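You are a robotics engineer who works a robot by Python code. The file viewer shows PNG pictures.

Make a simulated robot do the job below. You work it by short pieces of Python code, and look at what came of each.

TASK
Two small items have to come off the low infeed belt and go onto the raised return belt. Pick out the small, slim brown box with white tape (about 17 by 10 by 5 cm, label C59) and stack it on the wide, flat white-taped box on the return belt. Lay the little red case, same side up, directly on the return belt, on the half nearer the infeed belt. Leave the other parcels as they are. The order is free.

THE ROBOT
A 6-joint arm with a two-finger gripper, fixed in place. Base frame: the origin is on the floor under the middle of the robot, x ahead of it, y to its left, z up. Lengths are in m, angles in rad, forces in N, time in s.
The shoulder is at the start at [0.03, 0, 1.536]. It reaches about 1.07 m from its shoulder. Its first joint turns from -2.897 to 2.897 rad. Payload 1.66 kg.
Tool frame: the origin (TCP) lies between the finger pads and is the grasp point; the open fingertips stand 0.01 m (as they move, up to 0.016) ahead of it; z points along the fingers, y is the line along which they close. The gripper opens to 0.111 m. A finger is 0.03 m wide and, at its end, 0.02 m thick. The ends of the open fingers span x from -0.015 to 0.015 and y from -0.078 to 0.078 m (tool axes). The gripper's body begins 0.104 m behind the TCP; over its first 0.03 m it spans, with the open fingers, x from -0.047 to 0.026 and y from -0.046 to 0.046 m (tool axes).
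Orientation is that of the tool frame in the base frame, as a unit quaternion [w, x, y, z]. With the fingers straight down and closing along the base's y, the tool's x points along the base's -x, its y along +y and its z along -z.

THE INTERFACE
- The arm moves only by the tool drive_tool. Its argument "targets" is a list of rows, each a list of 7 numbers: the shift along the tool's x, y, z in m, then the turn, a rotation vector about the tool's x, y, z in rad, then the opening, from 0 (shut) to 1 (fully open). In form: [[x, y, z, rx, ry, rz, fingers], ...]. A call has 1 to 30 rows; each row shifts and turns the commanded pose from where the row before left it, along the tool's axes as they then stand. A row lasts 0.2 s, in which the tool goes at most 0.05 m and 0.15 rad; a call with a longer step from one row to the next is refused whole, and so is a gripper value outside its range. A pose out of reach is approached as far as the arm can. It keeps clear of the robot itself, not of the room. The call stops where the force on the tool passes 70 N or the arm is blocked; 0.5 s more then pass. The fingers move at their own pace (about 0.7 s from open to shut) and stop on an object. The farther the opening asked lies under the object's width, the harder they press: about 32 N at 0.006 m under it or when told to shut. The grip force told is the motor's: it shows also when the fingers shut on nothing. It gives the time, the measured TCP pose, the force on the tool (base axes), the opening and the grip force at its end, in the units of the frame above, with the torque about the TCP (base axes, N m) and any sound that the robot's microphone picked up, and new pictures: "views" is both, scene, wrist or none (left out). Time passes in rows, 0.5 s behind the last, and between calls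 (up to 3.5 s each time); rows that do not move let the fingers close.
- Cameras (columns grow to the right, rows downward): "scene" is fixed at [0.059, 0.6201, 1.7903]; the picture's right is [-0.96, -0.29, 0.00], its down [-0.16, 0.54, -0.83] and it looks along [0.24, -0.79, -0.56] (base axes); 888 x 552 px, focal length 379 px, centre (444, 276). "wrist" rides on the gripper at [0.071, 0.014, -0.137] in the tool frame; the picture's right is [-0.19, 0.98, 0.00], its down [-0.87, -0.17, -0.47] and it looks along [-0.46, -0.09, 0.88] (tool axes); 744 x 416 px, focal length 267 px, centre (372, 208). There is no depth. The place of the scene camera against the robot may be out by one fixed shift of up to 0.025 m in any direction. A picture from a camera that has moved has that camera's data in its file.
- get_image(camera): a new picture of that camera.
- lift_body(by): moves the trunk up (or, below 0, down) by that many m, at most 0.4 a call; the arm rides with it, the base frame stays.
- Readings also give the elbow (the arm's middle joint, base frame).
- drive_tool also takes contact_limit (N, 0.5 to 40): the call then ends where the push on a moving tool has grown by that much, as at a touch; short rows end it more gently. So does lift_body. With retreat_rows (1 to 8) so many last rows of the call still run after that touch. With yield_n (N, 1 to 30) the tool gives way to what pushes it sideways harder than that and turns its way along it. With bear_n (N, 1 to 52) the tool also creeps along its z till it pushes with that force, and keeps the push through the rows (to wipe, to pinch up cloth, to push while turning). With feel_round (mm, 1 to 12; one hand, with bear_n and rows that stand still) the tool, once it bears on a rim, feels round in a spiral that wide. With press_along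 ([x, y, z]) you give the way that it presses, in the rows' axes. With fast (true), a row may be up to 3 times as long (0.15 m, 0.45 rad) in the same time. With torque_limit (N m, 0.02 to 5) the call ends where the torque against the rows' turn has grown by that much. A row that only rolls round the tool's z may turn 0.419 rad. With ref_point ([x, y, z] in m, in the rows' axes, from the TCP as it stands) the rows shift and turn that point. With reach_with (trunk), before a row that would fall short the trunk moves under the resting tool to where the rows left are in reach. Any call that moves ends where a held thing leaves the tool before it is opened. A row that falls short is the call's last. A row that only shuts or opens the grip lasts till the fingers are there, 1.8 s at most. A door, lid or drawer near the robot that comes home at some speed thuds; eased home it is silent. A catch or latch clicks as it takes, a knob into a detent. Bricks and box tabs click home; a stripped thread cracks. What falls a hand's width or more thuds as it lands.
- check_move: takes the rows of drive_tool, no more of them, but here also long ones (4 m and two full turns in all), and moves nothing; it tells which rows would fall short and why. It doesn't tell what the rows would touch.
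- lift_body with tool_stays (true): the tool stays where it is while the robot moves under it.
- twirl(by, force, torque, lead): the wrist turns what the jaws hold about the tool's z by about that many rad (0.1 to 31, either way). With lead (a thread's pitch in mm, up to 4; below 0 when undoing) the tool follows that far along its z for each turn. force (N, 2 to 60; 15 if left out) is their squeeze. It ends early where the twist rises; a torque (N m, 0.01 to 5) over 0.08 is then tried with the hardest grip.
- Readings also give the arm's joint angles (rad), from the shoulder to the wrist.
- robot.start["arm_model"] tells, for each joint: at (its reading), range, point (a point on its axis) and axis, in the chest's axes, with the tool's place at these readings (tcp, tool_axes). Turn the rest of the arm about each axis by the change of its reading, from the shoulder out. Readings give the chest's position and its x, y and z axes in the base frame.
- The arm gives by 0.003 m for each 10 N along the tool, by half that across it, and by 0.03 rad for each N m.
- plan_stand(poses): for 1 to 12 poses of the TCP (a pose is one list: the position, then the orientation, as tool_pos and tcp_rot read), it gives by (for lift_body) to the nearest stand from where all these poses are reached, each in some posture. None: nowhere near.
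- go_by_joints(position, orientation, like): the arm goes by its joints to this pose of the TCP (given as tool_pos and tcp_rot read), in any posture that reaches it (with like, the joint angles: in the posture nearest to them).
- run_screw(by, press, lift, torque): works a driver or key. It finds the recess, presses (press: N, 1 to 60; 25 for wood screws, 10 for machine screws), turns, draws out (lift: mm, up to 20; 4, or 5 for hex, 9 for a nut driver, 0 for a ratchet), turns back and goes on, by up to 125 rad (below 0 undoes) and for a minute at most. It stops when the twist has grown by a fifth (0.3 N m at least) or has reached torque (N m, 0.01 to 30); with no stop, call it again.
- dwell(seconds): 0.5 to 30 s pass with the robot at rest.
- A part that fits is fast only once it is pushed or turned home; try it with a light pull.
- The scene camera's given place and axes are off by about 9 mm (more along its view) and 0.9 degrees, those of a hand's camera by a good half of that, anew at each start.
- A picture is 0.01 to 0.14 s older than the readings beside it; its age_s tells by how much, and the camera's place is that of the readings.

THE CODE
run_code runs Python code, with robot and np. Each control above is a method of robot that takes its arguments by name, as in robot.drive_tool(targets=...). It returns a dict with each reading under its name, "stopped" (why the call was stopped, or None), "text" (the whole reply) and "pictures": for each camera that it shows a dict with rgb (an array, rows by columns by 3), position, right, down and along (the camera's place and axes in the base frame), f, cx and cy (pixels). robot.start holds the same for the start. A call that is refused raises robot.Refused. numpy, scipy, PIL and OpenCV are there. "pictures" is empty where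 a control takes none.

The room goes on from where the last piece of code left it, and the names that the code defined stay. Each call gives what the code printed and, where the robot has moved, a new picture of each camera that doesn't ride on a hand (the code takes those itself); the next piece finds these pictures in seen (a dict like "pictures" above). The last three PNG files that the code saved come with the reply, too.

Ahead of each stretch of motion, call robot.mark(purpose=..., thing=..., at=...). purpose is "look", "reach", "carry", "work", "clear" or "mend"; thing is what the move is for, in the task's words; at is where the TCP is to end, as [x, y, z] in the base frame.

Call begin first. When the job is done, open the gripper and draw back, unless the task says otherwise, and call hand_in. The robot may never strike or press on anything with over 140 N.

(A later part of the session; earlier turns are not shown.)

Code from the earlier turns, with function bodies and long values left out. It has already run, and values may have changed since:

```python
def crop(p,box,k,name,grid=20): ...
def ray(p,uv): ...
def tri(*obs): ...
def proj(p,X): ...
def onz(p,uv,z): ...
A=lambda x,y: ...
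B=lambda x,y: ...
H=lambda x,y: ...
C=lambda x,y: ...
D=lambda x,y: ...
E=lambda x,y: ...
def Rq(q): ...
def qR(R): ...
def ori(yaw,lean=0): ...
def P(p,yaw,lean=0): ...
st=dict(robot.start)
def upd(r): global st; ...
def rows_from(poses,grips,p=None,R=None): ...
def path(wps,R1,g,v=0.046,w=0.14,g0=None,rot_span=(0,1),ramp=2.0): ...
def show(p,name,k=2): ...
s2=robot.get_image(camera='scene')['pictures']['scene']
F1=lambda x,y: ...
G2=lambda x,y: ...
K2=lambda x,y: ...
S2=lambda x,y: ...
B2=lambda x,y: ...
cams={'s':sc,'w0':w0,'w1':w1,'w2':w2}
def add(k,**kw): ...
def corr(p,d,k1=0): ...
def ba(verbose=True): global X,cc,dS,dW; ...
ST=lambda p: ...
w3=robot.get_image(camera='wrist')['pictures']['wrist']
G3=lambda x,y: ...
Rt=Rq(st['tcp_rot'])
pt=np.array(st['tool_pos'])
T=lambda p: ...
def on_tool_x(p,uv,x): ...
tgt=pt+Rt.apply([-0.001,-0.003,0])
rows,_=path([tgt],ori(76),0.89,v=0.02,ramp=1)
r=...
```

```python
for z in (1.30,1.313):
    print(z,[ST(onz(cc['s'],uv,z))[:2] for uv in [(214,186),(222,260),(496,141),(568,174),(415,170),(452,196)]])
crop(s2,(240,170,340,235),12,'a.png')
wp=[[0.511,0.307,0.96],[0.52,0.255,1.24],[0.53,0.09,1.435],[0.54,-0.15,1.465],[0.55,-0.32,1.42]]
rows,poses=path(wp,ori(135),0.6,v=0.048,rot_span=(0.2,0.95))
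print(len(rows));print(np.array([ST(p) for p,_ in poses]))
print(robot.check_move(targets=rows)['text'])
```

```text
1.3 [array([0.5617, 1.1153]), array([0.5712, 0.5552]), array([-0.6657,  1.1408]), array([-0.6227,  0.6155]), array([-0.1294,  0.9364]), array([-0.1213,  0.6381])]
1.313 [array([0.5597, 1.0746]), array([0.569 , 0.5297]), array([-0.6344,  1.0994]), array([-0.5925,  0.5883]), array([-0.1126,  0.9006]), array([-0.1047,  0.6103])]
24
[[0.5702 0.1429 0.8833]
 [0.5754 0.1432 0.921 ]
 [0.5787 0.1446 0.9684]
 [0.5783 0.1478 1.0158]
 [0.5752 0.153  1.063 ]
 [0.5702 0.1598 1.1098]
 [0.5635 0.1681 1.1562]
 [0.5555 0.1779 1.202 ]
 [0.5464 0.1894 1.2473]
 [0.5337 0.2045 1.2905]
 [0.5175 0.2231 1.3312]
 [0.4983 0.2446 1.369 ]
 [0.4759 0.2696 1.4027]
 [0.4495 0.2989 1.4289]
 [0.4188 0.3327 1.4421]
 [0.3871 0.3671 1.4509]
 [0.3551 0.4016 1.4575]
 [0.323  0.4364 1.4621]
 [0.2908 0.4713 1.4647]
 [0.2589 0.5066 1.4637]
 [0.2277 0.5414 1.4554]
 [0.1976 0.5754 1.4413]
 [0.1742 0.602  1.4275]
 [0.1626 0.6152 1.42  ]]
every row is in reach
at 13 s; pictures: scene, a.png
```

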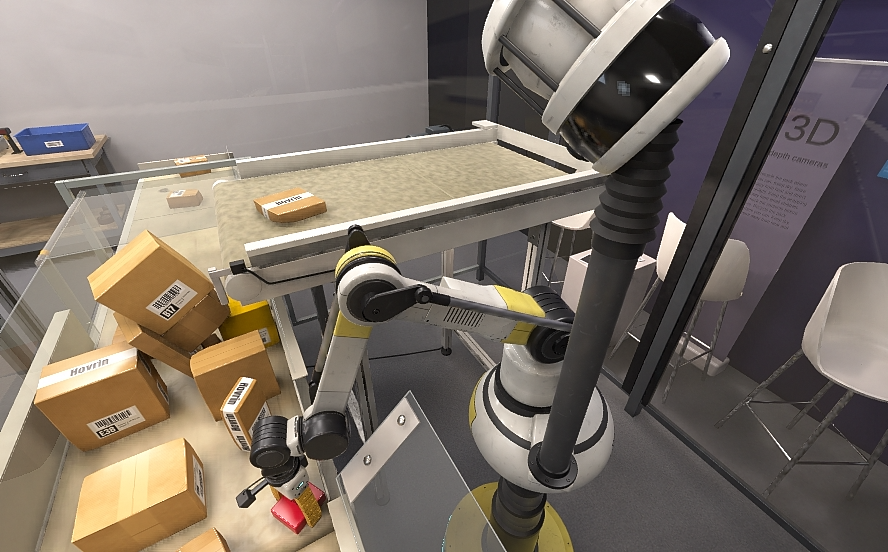

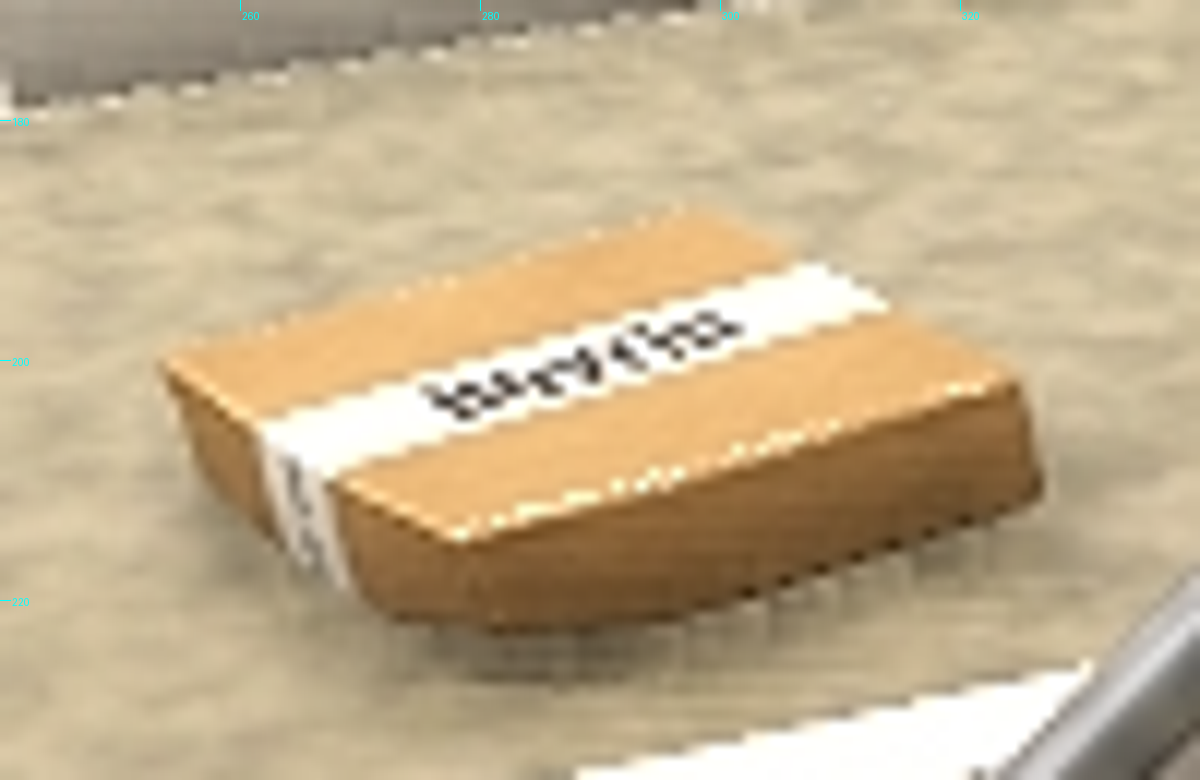

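```python
robot.mark(purpose='carry',thing='little red case',at=[0.55,-0.32,1.325])
r=upd(robot.drive_tool(targets=rows))
w4=robot.get_image(camera='wrist')['pictures']['wrist'];cams['w4']=w4
show(w4,'a.png');crop(w4,(500,120,744,340),5,'b.png')
```

```text
{'time': 17.9, 'stopped': 'stopped in row 23: the held thing left the tool; the commanded pose is now the measured one', 'tool_pos': [0.5533, -0.2835, 1.4338], 'ft_force': [-0.4, 0.1, -0.2], 'ft_torque': [-0.05, 0.02, 0.02], 'finger_gap': 0.0662, 'gripper_force': 1.1, 'joint angles': [0.497, 0.442, 0.0, 1.37, 0.0, 1.58, 0.286], 'chest position': [0.0004, 0.0007, 1.2751]}
x [-0.7081  0.7061  0.0037] z [-0.0037  0.0015 -1.    ]
at 18 s; pictures: scene, a.png, b.png
```

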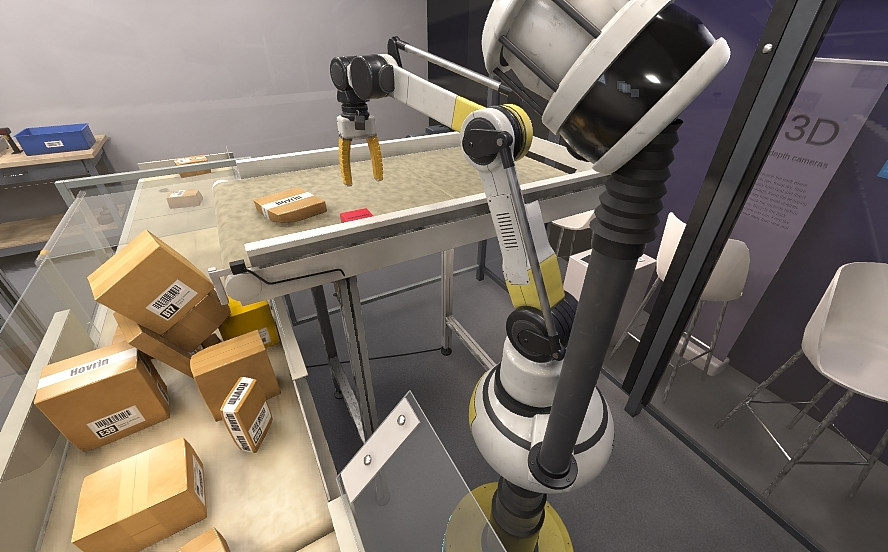

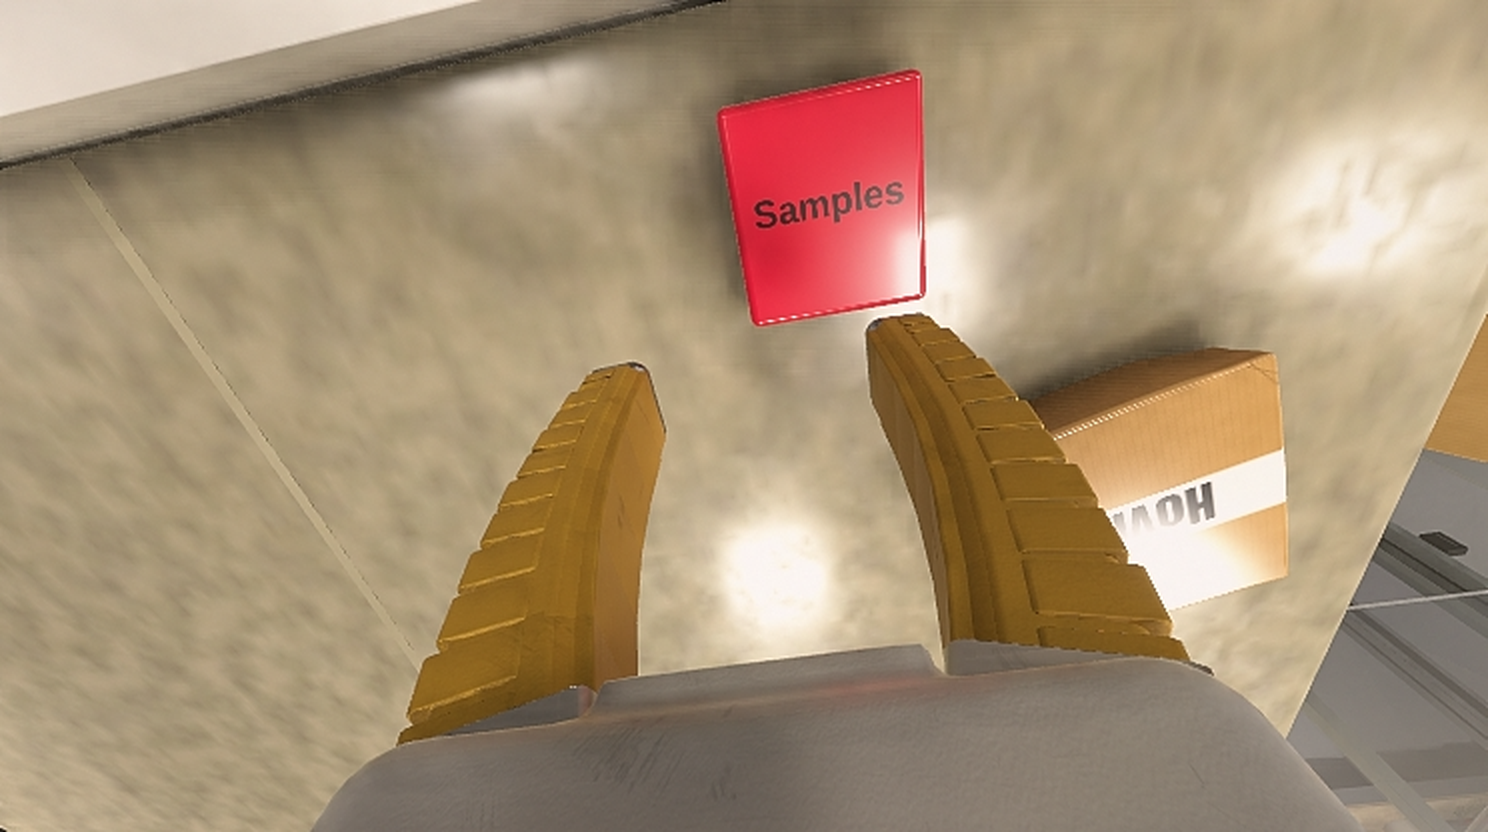

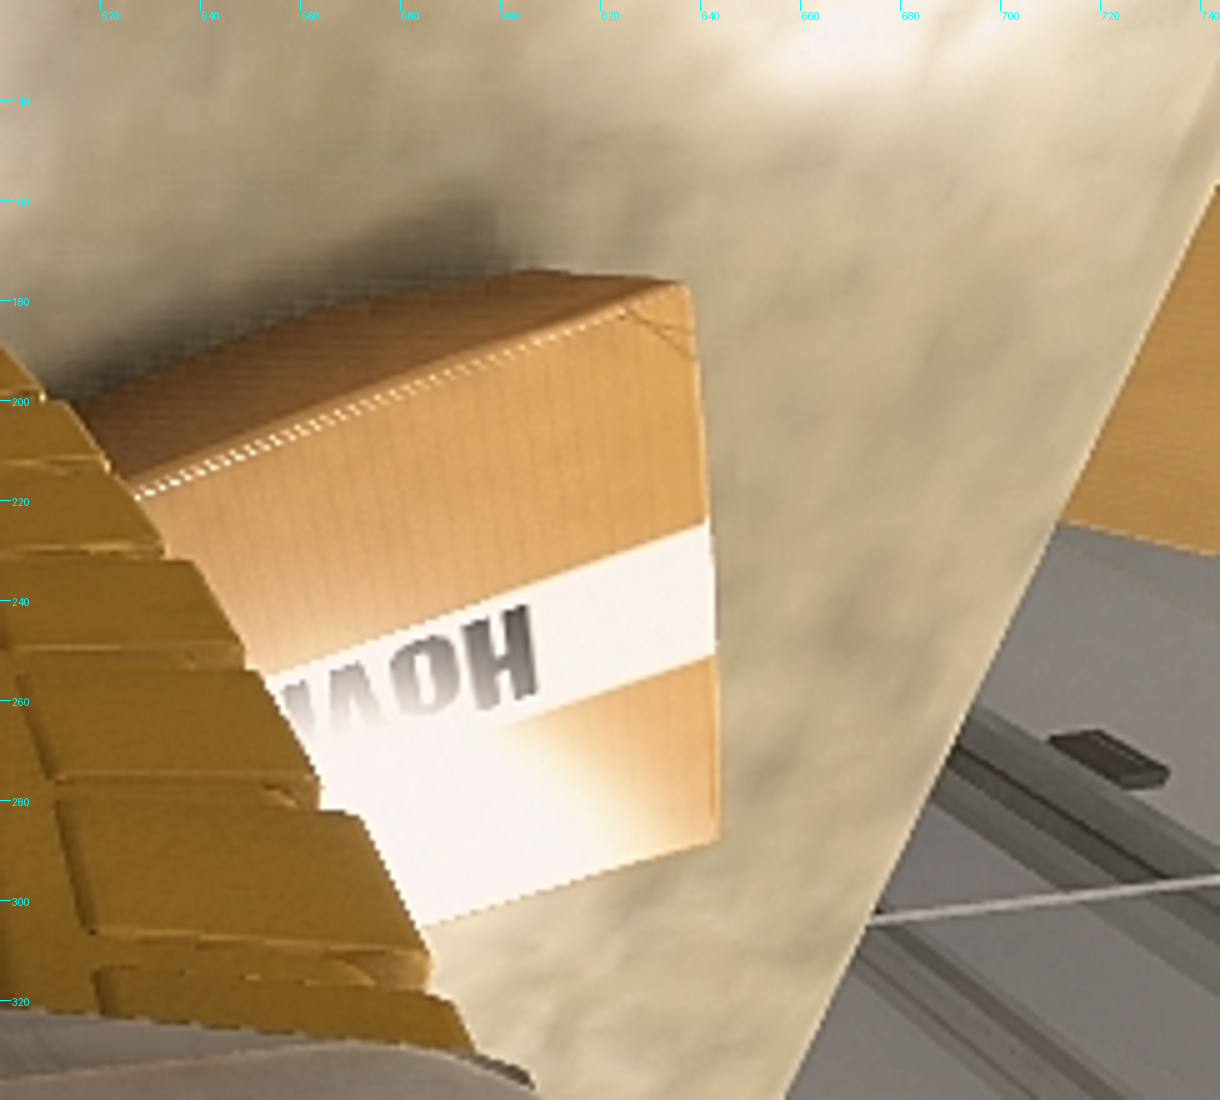

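```python
print(r['text'])
s4=robot.get_image(camera='scene')['pictures']['scene']
w4=robot.get_image(camera='wrist')['pictures']['wrist'];cams['w4']=w4
crop(s4,(240,170,400,240),9,'a.png');crop(w4,(330,20,490,180),6,'b.png')
c4=corr(w4,dW)
for z in (1.325,1.335,1.345):
    q=np.array([onz(c4,H(*uv),z) for uv in [(717,109),(921,67),(927,297),(753,327)]]);print(z,ST(q.mean(0)),np.linalg.norm(q-np.roll(q,1,0),axis=1))
```

```text
time: 17.9
tool_pos: [0.5533, -0.2835, 1.4338]
tcp_rot: [-0.002, 0.382, 0.924, 0.0]
ft_force: [-0.4, 0.1, -0.2]
ft_torque: [-0.05, 0.02, 0.02]
finger_gap: 0.0662
gripper_force: 1.1
joint angles: [0.497, 0.442, 0.0, 1.37, 0.0, 1.58, 0.286]
elbow: [0.173, -0.0752, 1.6144]
joints allow a turn about the tool's z of: [2.618, -3.142]
trunk travel left (down, up): [-0.273, 0.317]
chest position: [0.0004, 0.0007, 1.2751]
chest axes: [[1.0, -0.0001, 0.0001], [0.0001, 1.0, -0.0005], [-0.0001, 0.0005, 1.0]]
heard: thud
stopped in row 23: the held thing left the tool; the commanded pose is now the measured one
1.325 [0.2284 0.5602 1.325 ] [0.0923 0.0809 0.092  0.0826]
1.335 [0.2272 0.5588 1.335 ] [0.0885 0.0777 0.0883 0.0792]
1.345 [0.226  0.5574 1.345 ] [0.0848 0.0744 0.0846 0.0759]
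at 18 s; pictures: a.png, b.png
```

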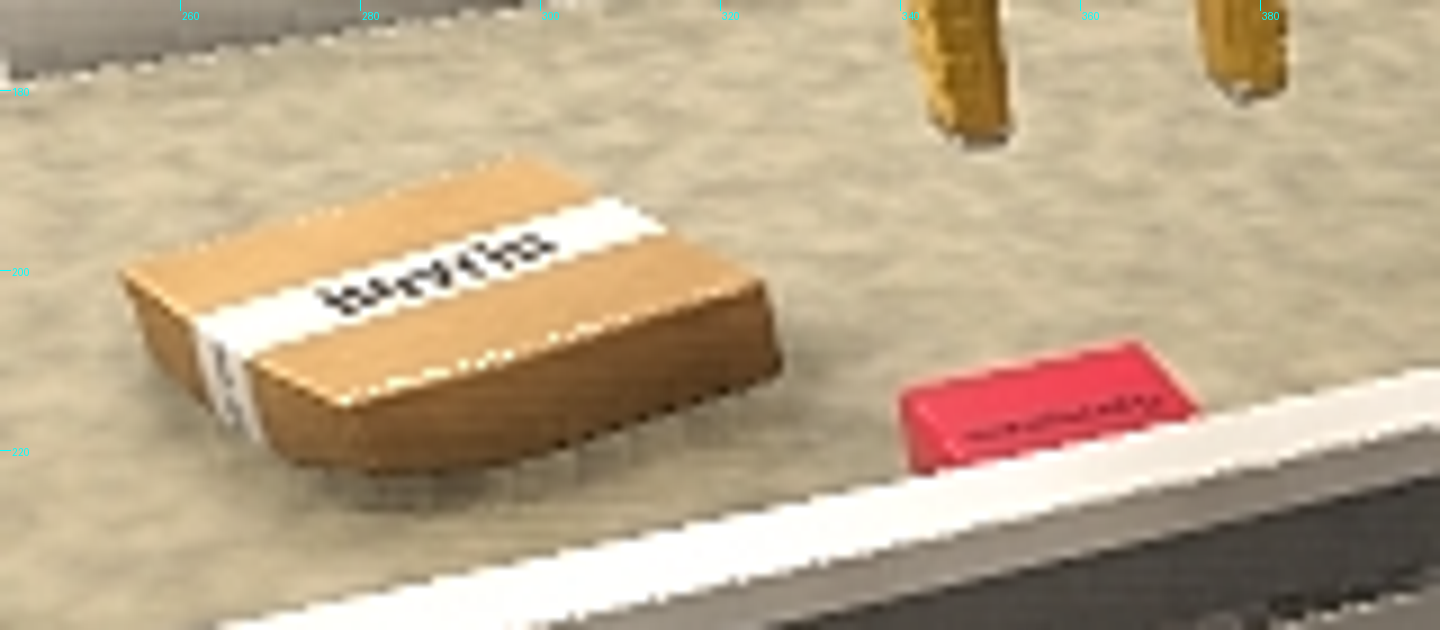

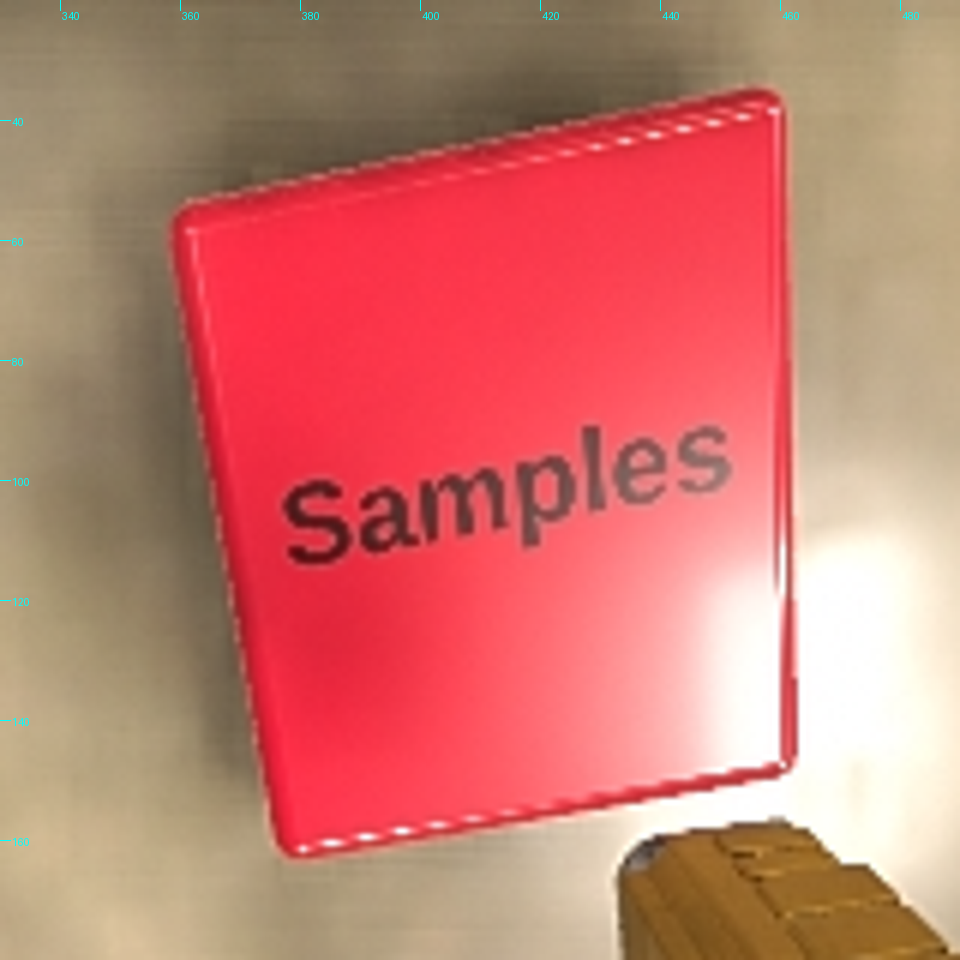

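```python
S4=lambda x,y:(240+x/9,170+y/9); R4=lambda x,y:(330+x/6,20+y/6); F4=lambda x,y:(500+x/5,120+y/5); S12=lambda x,y:(240+x/12,170+y/12)
add('r2 a',s=S4(900,388),w4=R4(798,772));add('r2 b',s=S4(1135,340),w4=R4(280,862))
add('flat nl',s=S12(452,545),w4=F4(690,281));add('flat fl',s=S12(158,362),w4=F4(721,838));add('flat tape n',s=S12(325,484),w4=F4(709,521));add('flat tape f',s=S12(255,428),w4=F4(716,653))
add('flat fr',s=S12(700,203),w0=D(297,755));add('flat H',s=S12(455,400),w4=F4(503,657))
ba(('r2','flat','top','bot','rail end','bracket'))
for z in (1.33,1.335):
    q=np.array([onz(cc['w4'],R4(*uv),z) for uv in [(168,208),(785,85),(798,772),(280,862)]]);e=(q[0]-q[3]+q[1]-q[2]);print(z,q.mean(0),np.linalg.norm(q-np.roll(q,1,0),axis=1),np.degrees(np.arctan2(e[1],e[0])))
```

```text
scene [-0.0132  0.0061  0.0096  0.0073  0.0174  0.0045] wrist [-0.0055  0.0028  0.0008 -0.0015  0.0016 -0.0051] sd [0.0022 0.004  0.0025 0.0023 0.0021 0.0017 0.0008 0.0017 0.0031 0.0008 0.0011 0.0015]
top L+y        [0.689  0.2101 1.0144] s,t [0.6358 0.3387] [0.7, 0.2, 0.8, 0.1] 0.0038
top L-y        [0.7108 0.1127 1.0135] s,t [0.5823 0.4229] [0.4, 0.2, 0.2] 0.0038
top F+y        [0.7305 0.216  1.0157] s,t [0.6693 0.3639] [0.3, 0.8, 0.3, 0.1] 0.0038
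top F-y        [0.7554 0.1184 1.0154] s,t [0.6178 0.4505] [1.3, 0.4, 0.4, 0.1] 0.0037
bot L+y        [0.6897 0.209  0.8453] s,t [0.6355 0.3399] [0.6, 0.2, 0.6, 1.2, 0.2] 0.0038
bot L-y        [0.7126 0.1085 0.8443] s,t [0.5806 0.4272] [0.5, 0.3, 0.2] 0.0039
flat top nr    [ 0.686  -0.2876  1.3431] s,t [0.2817 0.6885] [0.0, 0.0] 0.0057
flat bot nr    [ 0.6864 -0.2883  1.3131] s,t [0.2815 0.6892] [0.4, 0.4] 0.0059
bracket        [0.7455 0.0868 1.3279] s,t [0.5886 0.4658] [0.7, 0.1, 0.2] 0.0036
rail end out   [0.6693 0.0573 1.3708] s,t [0.5137 0.4327] [0.5, 0.5] 0.0044
rail end in    [0.6933 0.0325 1.3708] s,t [0.5133 0.4673] [0.1, 0.1] 0.0044
bot F+y        [0.7301 0.2164 0.8506] s,t [0.6693 0.3632] [0.7, 0.3, 0.8, 0.4] 0.0037
r2 a           [ 0.613  -0.2387  1.3374] s,t [0.2647 0.6022] [0.4, 0.1] 0.0039
r2 b           [ 0.558  -0.2936  1.3368] s,t [0.187  0.6022] [0.2, 0.1] 0.004
flat nl        [ 0.7593 -0.1671  1.3428] s,t [0.4187 0.6551] [0.1, 0.0] 0.0037
flat fl        [ 0.8948 -0.2395  1.3419] s,t [0.4633 0.8021] [0.1, 0.0] 0.0037
flat tape n    [ 0.8136 -0.1933  1.3404] s,t [0.4386 0.712 ] [0.4, 0.1] 0.0037
flat tape f    [ 0.8444 -0.2109  1.3417] s,t [0.4479 0.7462] [0.3, 0.1] 0.0037
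flat fr        [ 0.8207 -0.3579  1.3479] s,t [0.3272 0.8334] [0.2, 0.2] 0.0063
flat H         [ 0.8077 -0.237   1.3423] s,t [0.4035 0.7387] [0.4, 0.1] 0.0038
1.33 [ 0.5563 -0.235   1.33  ] [0.0905 0.0799 0.0897 0.0803] 134.35039667896473
1.335 [ 0.5554 -0.2349  1.335 ] [0.0887 0.0783 0.0879 0.0787] 134.35039667896478
at 18 s; pictures: none, as the robot has not moved
```

```python
g=np.array([0.5546,-0.2356,1.325])
robot.mark(purpose='mend',thing='little red case',at=g.tolist())
rows,_=path([g+[0,-0.012,0.07],g+[0,0,0.033]],ori(134.4),0.9,v=0.03,ramp=1)
r=upd(robot.drive_tool(targets=rows))
w5=robot.get_image(camera='wrist')['pictures']['wrist'];cams['w5']=w5;show(w5,'a.png')
if r['stopped'] is None and r['finger_gap']>0.095:
    rows,_=path([g],ori(134.4),0.9,v=0.02,ramp=1)
    r=upd(robot.drive_tool(targets=rows,contact_limit=6))
    if r['stopped'] is None:
        r=upd(robot.drive_tool(targets=[[0,0,0,0,0,0,0]]))
w6=robot.get_image(camera='wrist')['pictures']['wrist'];show(w6,'b.png')
```

```text
{'time': 19.1, 'stopped': None, 'tool_pos': [0.5545, -0.2347, 1.3575], 'ft_force': [0.4, -1.1, 0.1], 'ft_torque': [0.0, 0.0, 0.0], 'finger_gap': 0.0996, 'gripper_force': 0.2, 'joint angles': [0.422, 0.36, 0.0, 1.625, 0.0, 1.578, 0.37], 'chest position': [0.0004, 0.0002, 1.2751]}
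x [-0.7017  0.7124  0.0029] z [-0.0045 -0.0003 -1.    ]
{'time': 20.9, 'stopped': None, 'tool_pos': [0.5556, -0.2369, 1.3258], 'ft_force': [0.3, -0.3, -0.8], 'ft_torque': [-0.02, -0.01, 0.01], 'finger_gap': 0.0996, 'gripper_force': 1.0, 'joint angles': [0.426, 0.368, 0.0, 1.717, 0.003, 1.574, 0.372], 'chest position': [0.0005, 0.0002, 1.2751]}
x [-0.6991  0.715   0.0026] z [-0.0011  0.0026 -1.    ]
{'time': 22.2, 'stopped': None, 'tool_pos': [0.555, -0.2375, 1.3268], 'ft_force': [1.4, 0.2, 5.3], 'ft_torque': [-0.03, 0.05, 0.08], 'finger_gap': 0.0805, 'gripper_force': 30.5, 'joint angles': [0.424, 0.367, 0.0, 1.714, 0.0, 1.571, 0.374], 'chest position': [0.0003, 0.0003, 1.2751]}
x [-0.6972  0.7169  0.    ] z [ 0.  0. -1.]
at 22 s; pictures: scene, a.png, b.png
```

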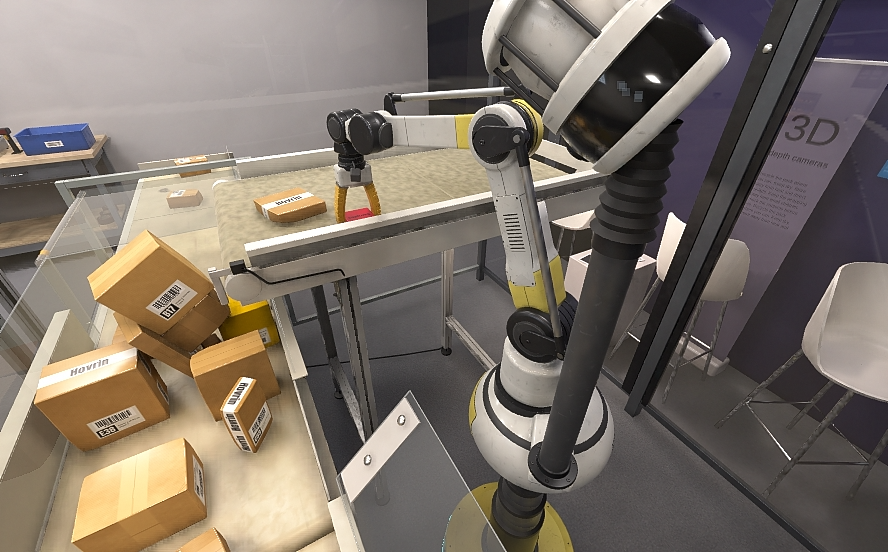

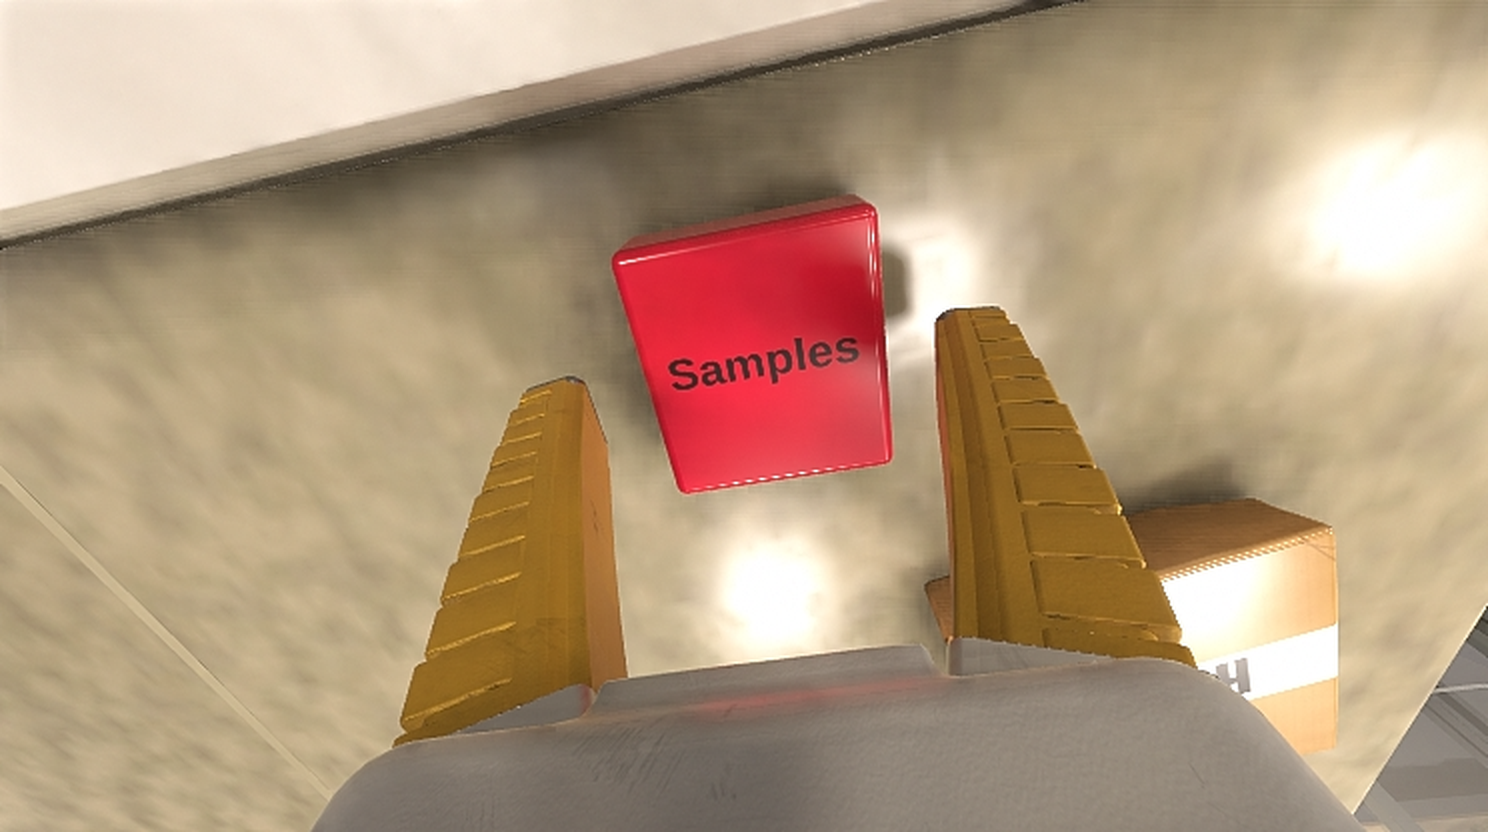

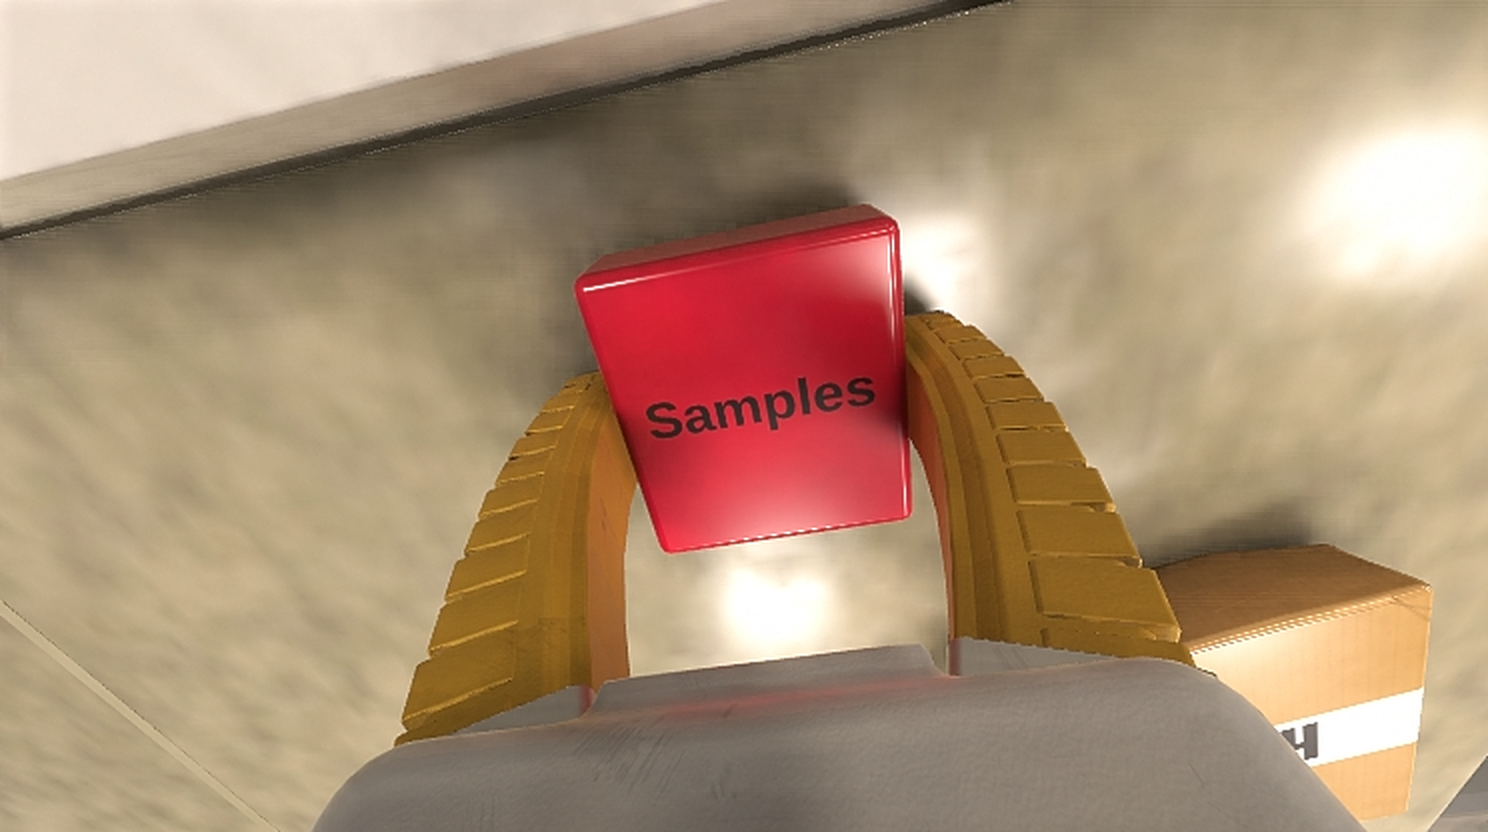

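```python
pl=np.array([0.555,-0.283,1.326])
robot.mark(purpose='mend',thing='little red case',at=pl.tolist())
rows,_=path([[0.555,-0.242,1.35],[0.555,-0.275,1.352],pl+[0,0,0.011]],ori(134.4),0,v=0.025,ramp=1)
r=upd(robot.drive_tool(targets=rows))
if r['stopped'] is None:
    rows,_=path([pl+[0,0,-0.002]],ori(134.4),0,v=0.004,ramp=0.5)
    r=upd(robot.drive_tool(targets=rows,contact_limit=3))
show(robot.get_image(camera='wrist')['pictures']['wrist'],'b.png')
```

```text
{'time': 23.5, 'stopped': None, 'tool_pos': [0.555, -0.2825, 1.3367], 'ft_force': [0.6, -0.2, -0.7], 'ft_torque': [0.03, 0.02, 0.02], 'finger_gap': 0.0805, 'gripper_force': 29.4, 'joint angles': [0.494, 0.419, 0.0, 1.665, 0.002, 1.571, 0.304], 'chest position': [0.0005, 0.0002, 1.2751]}
x [-0.6972  0.7169  0.0008] z [ 0.0008  0.0018 -1.    ]
{'time': 24.9, 'stopped': "stopped in row 4: the force on the tool changed by as much as was asked; the commanded pose now lies on the row's line, as far along as the tool got", 'tool_pos': [0.5552, -0.2836, 1.3269], 'ft_force': [1.0, -0.4, 1.0], 'ft_torque': [-0.04, 0.02, 0.02], 'finger_gap': 0.0805, 'gripper_force': 29.5, 'joint angles': [0.494, 0.422, 0.0, 1.689, 0.0, 1.571, 0.304], 'chest position': [0.0005, 0.0002, 1.2751]}
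x [-0.6972  0.7169  0.    ] z [ 0.  0. -1.]
at 25 s; pictures: scene, b.png
```

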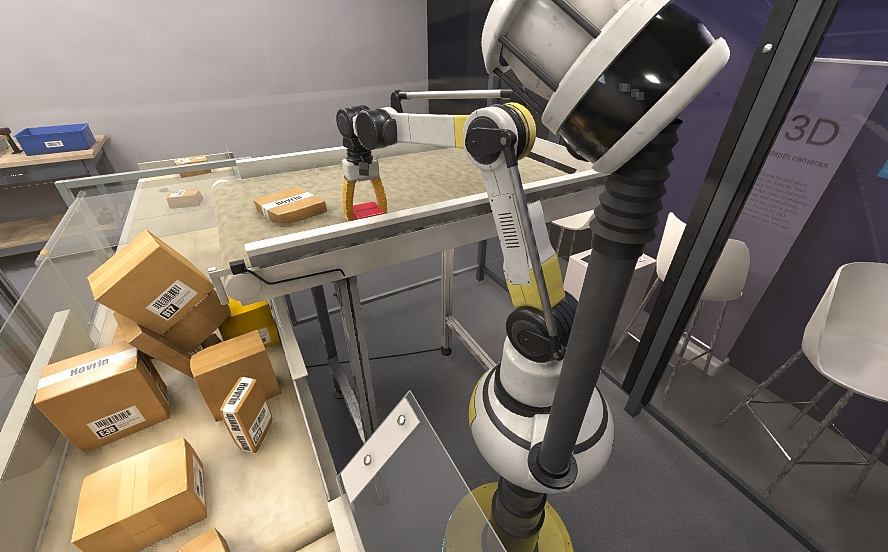

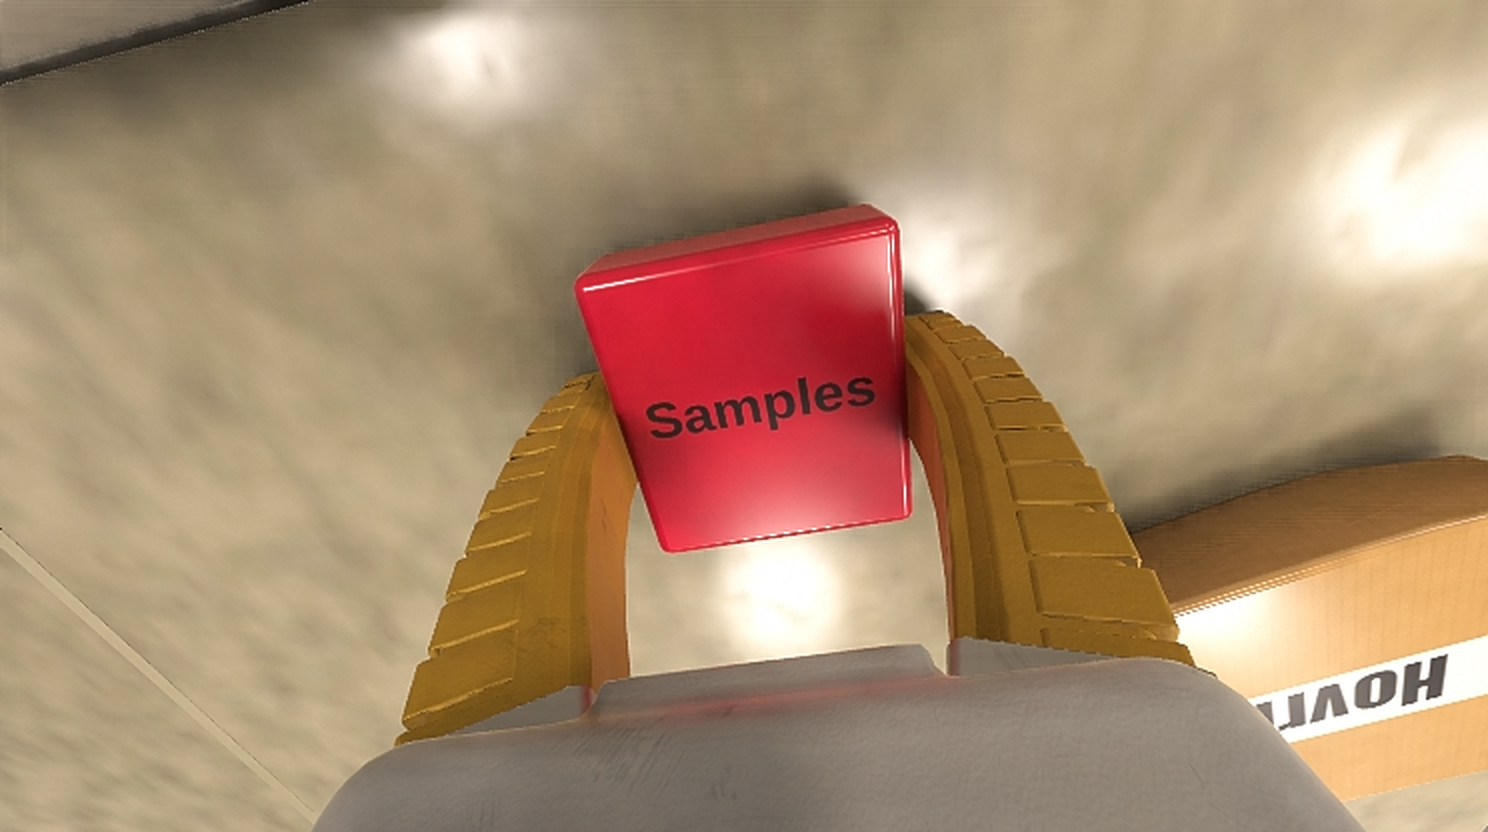

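```python
gs=np.array([0.7214,0.1643,0.974]); fl=np.array([0.790,-0.2636,1.342+0.974-0.849])
XY=lambda s,t,z:np.array([(s+t)/2**.5,(s-t)/2**.5,z])
for lean in (25,30,35,40,45):
    ps=[(np.array([0.55,-0.27,1.44]),ori(134)),(XY(0.55,0.27,1.42),ori(110,lean/2)),(XY(0.66,0.33,1.08),ori(103,lean)),(gs,ori(103,lean)),(XY(0.62,0.29,1.2),ori(103,lean)),(XY(0.56,0.30,1.52),ori(120,lean)),(XY(0.45,0.55,1.55),ori(145,lean)),(fl+[0,0,0.04],ori(160,lean)),(fl,ori(160,lean)),(fl-0.13*ori(160,lean).as_matrix()[:,2],ori(160,lean))]
    print(lean,robot.check_move(targets=rows_from(ps,[0.8]*len(ps)))['text'])
```

```text
25 would fall short: row 8, 9, 10 (row 8: the arm is stretched; short by 0.097 m and 0.122 rad; the last pose is in reach with the trunk moved by 0.15 m; with reach_with the robot looks for a place from which the rows are in reach)
30 would fall short: row 8, 10 (row 8: the arm is stretched; short by 0.031 m and 0.035 rad; the last pose is in reach with the trunk moved by 0.1 m; with reach_with the robot looks for a place from which the rows are in reach)
35 every row is in reach
40 every row is in reach
45 every row is in reach
at 25 s; pictures: scene
```

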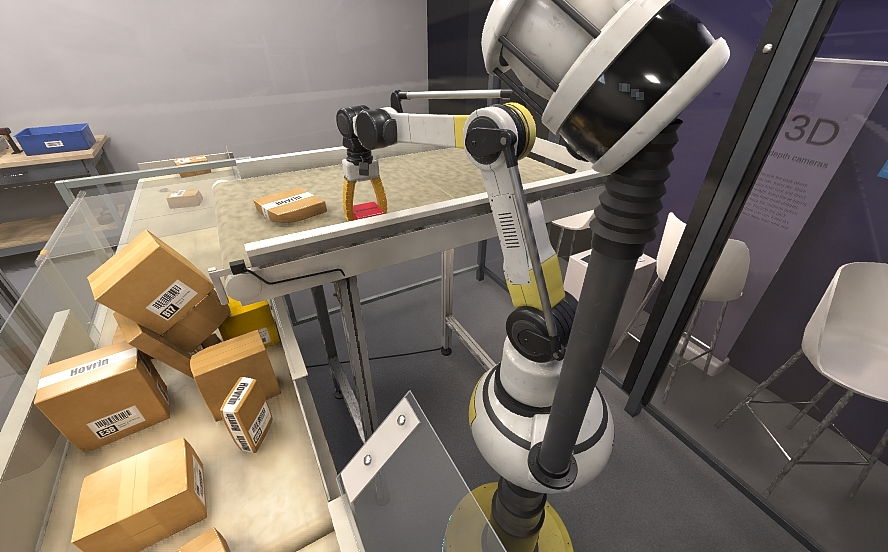

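```python
LEAN=38
Rg=ori(103,LEAN); pre=gs-0.115*Rg.as_matrix()[:,2]
robot.mark(purpose='clear',thing='little red case',at=[0.555,-0.283,1.327])
r=upd(robot.drive_tool(targets=[[0,0,0,0,0,0,0.9]]))
rows,poses=path([[0.555,-0.281,1.385],XY(0.27,0.51,1.445),XY(0.47,0.33,1.425),XY(0.62,0.28,1.27),pre],Rg,0.9,v=0.048,rot_span=(0.15,0.9))
for i in range(8,len(rows)): rows[i][6]=0.8
ck=robot.check_move(targets=rows)['text'];print(len(rows),ck);print(np.array([ST(p) for p,_ in poses]))
if ck.startswith('every') and r['finger_gap']>0.095:
    robot.mark(purpose='reach',thing='small slim brown box with white tape (C59)',at=gs.tolist())
    r=upd(robot.drive_tool(targets=rows))
    w7=robot.get_image(camera='wrist')['pictures']['wrist'];cams['w7']=w7;show(w7,'a.png');crop(w7,(280,0,480,330),4,'b.png')
```

```text
{'time': 25.6, 'stopped': None, 'tool_pos': [0.5552, -0.2836, 1.3268], 'ft_force': [-0.9, -0.1, 0.3], 'ft_torque': [0.05, 0.01, -0.01], 'finger_gap': 0.1, 'gripper_force': 0.6, 'joint angles': [0.494, 0.422, 0.0, 1.689, 0.0, 1.571, 0.304], 'chest position': [0.0005, 0.0002, 1.2751]}
x [-0.6972  0.7169  0.    ] z [ 0.  0. -1.]
21 every row is in reach
[[0.1922 0.5929 1.3456]
 [0.1936 0.5913 1.3831]
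 [0.2131 0.5699 1.418 ]
 [0.2422 0.5388 1.4376]
 [0.2743 0.5057 1.445 ]
 [0.3079 0.473  1.4441]
 [0.3422 0.4409 1.4421]
 [0.3768 0.4093 1.4391]
 [0.4119 0.3784 1.435 ]
 [0.4475 0.3482 1.4295]
 [0.4838 0.3201 1.4202]
 [0.5197 0.3001 1.3979]
 [0.5534 0.2862 1.3683]
 [0.5841 0.2776 1.3339]
 [0.6098 0.2758 1.2948]
 [0.625  0.285  1.2516]
 [0.6362 0.2966 1.2075]
 [0.6463 0.308  1.1631]
 [0.655  0.3195 1.1184]
 [0.6611 0.329  1.0826]
 [0.6638 0.3339 1.0646]]
{'time': 30.3, 'stopped': None, 'tool_pos': [0.7028, 0.2356, 1.065], 'ft_force': [0.3, -0.7, -0.2], 'ft_torque': [0.03, 0.02, 0.03], 'finger_gap': 0.0893, 'gripper_force': 1.1, 'joint angles': [-0.545, 1.15, 0.0, 2.075, -0.642, 1.761, 1.82], 'chest position': [0.0001, 0.0002, 1.2751]}
x [-0.18    0.7643 -0.6192] z [ 0.1456 -0.6018 -0.7852]
at 30 s; pictures: scene, a.png, b.png
```

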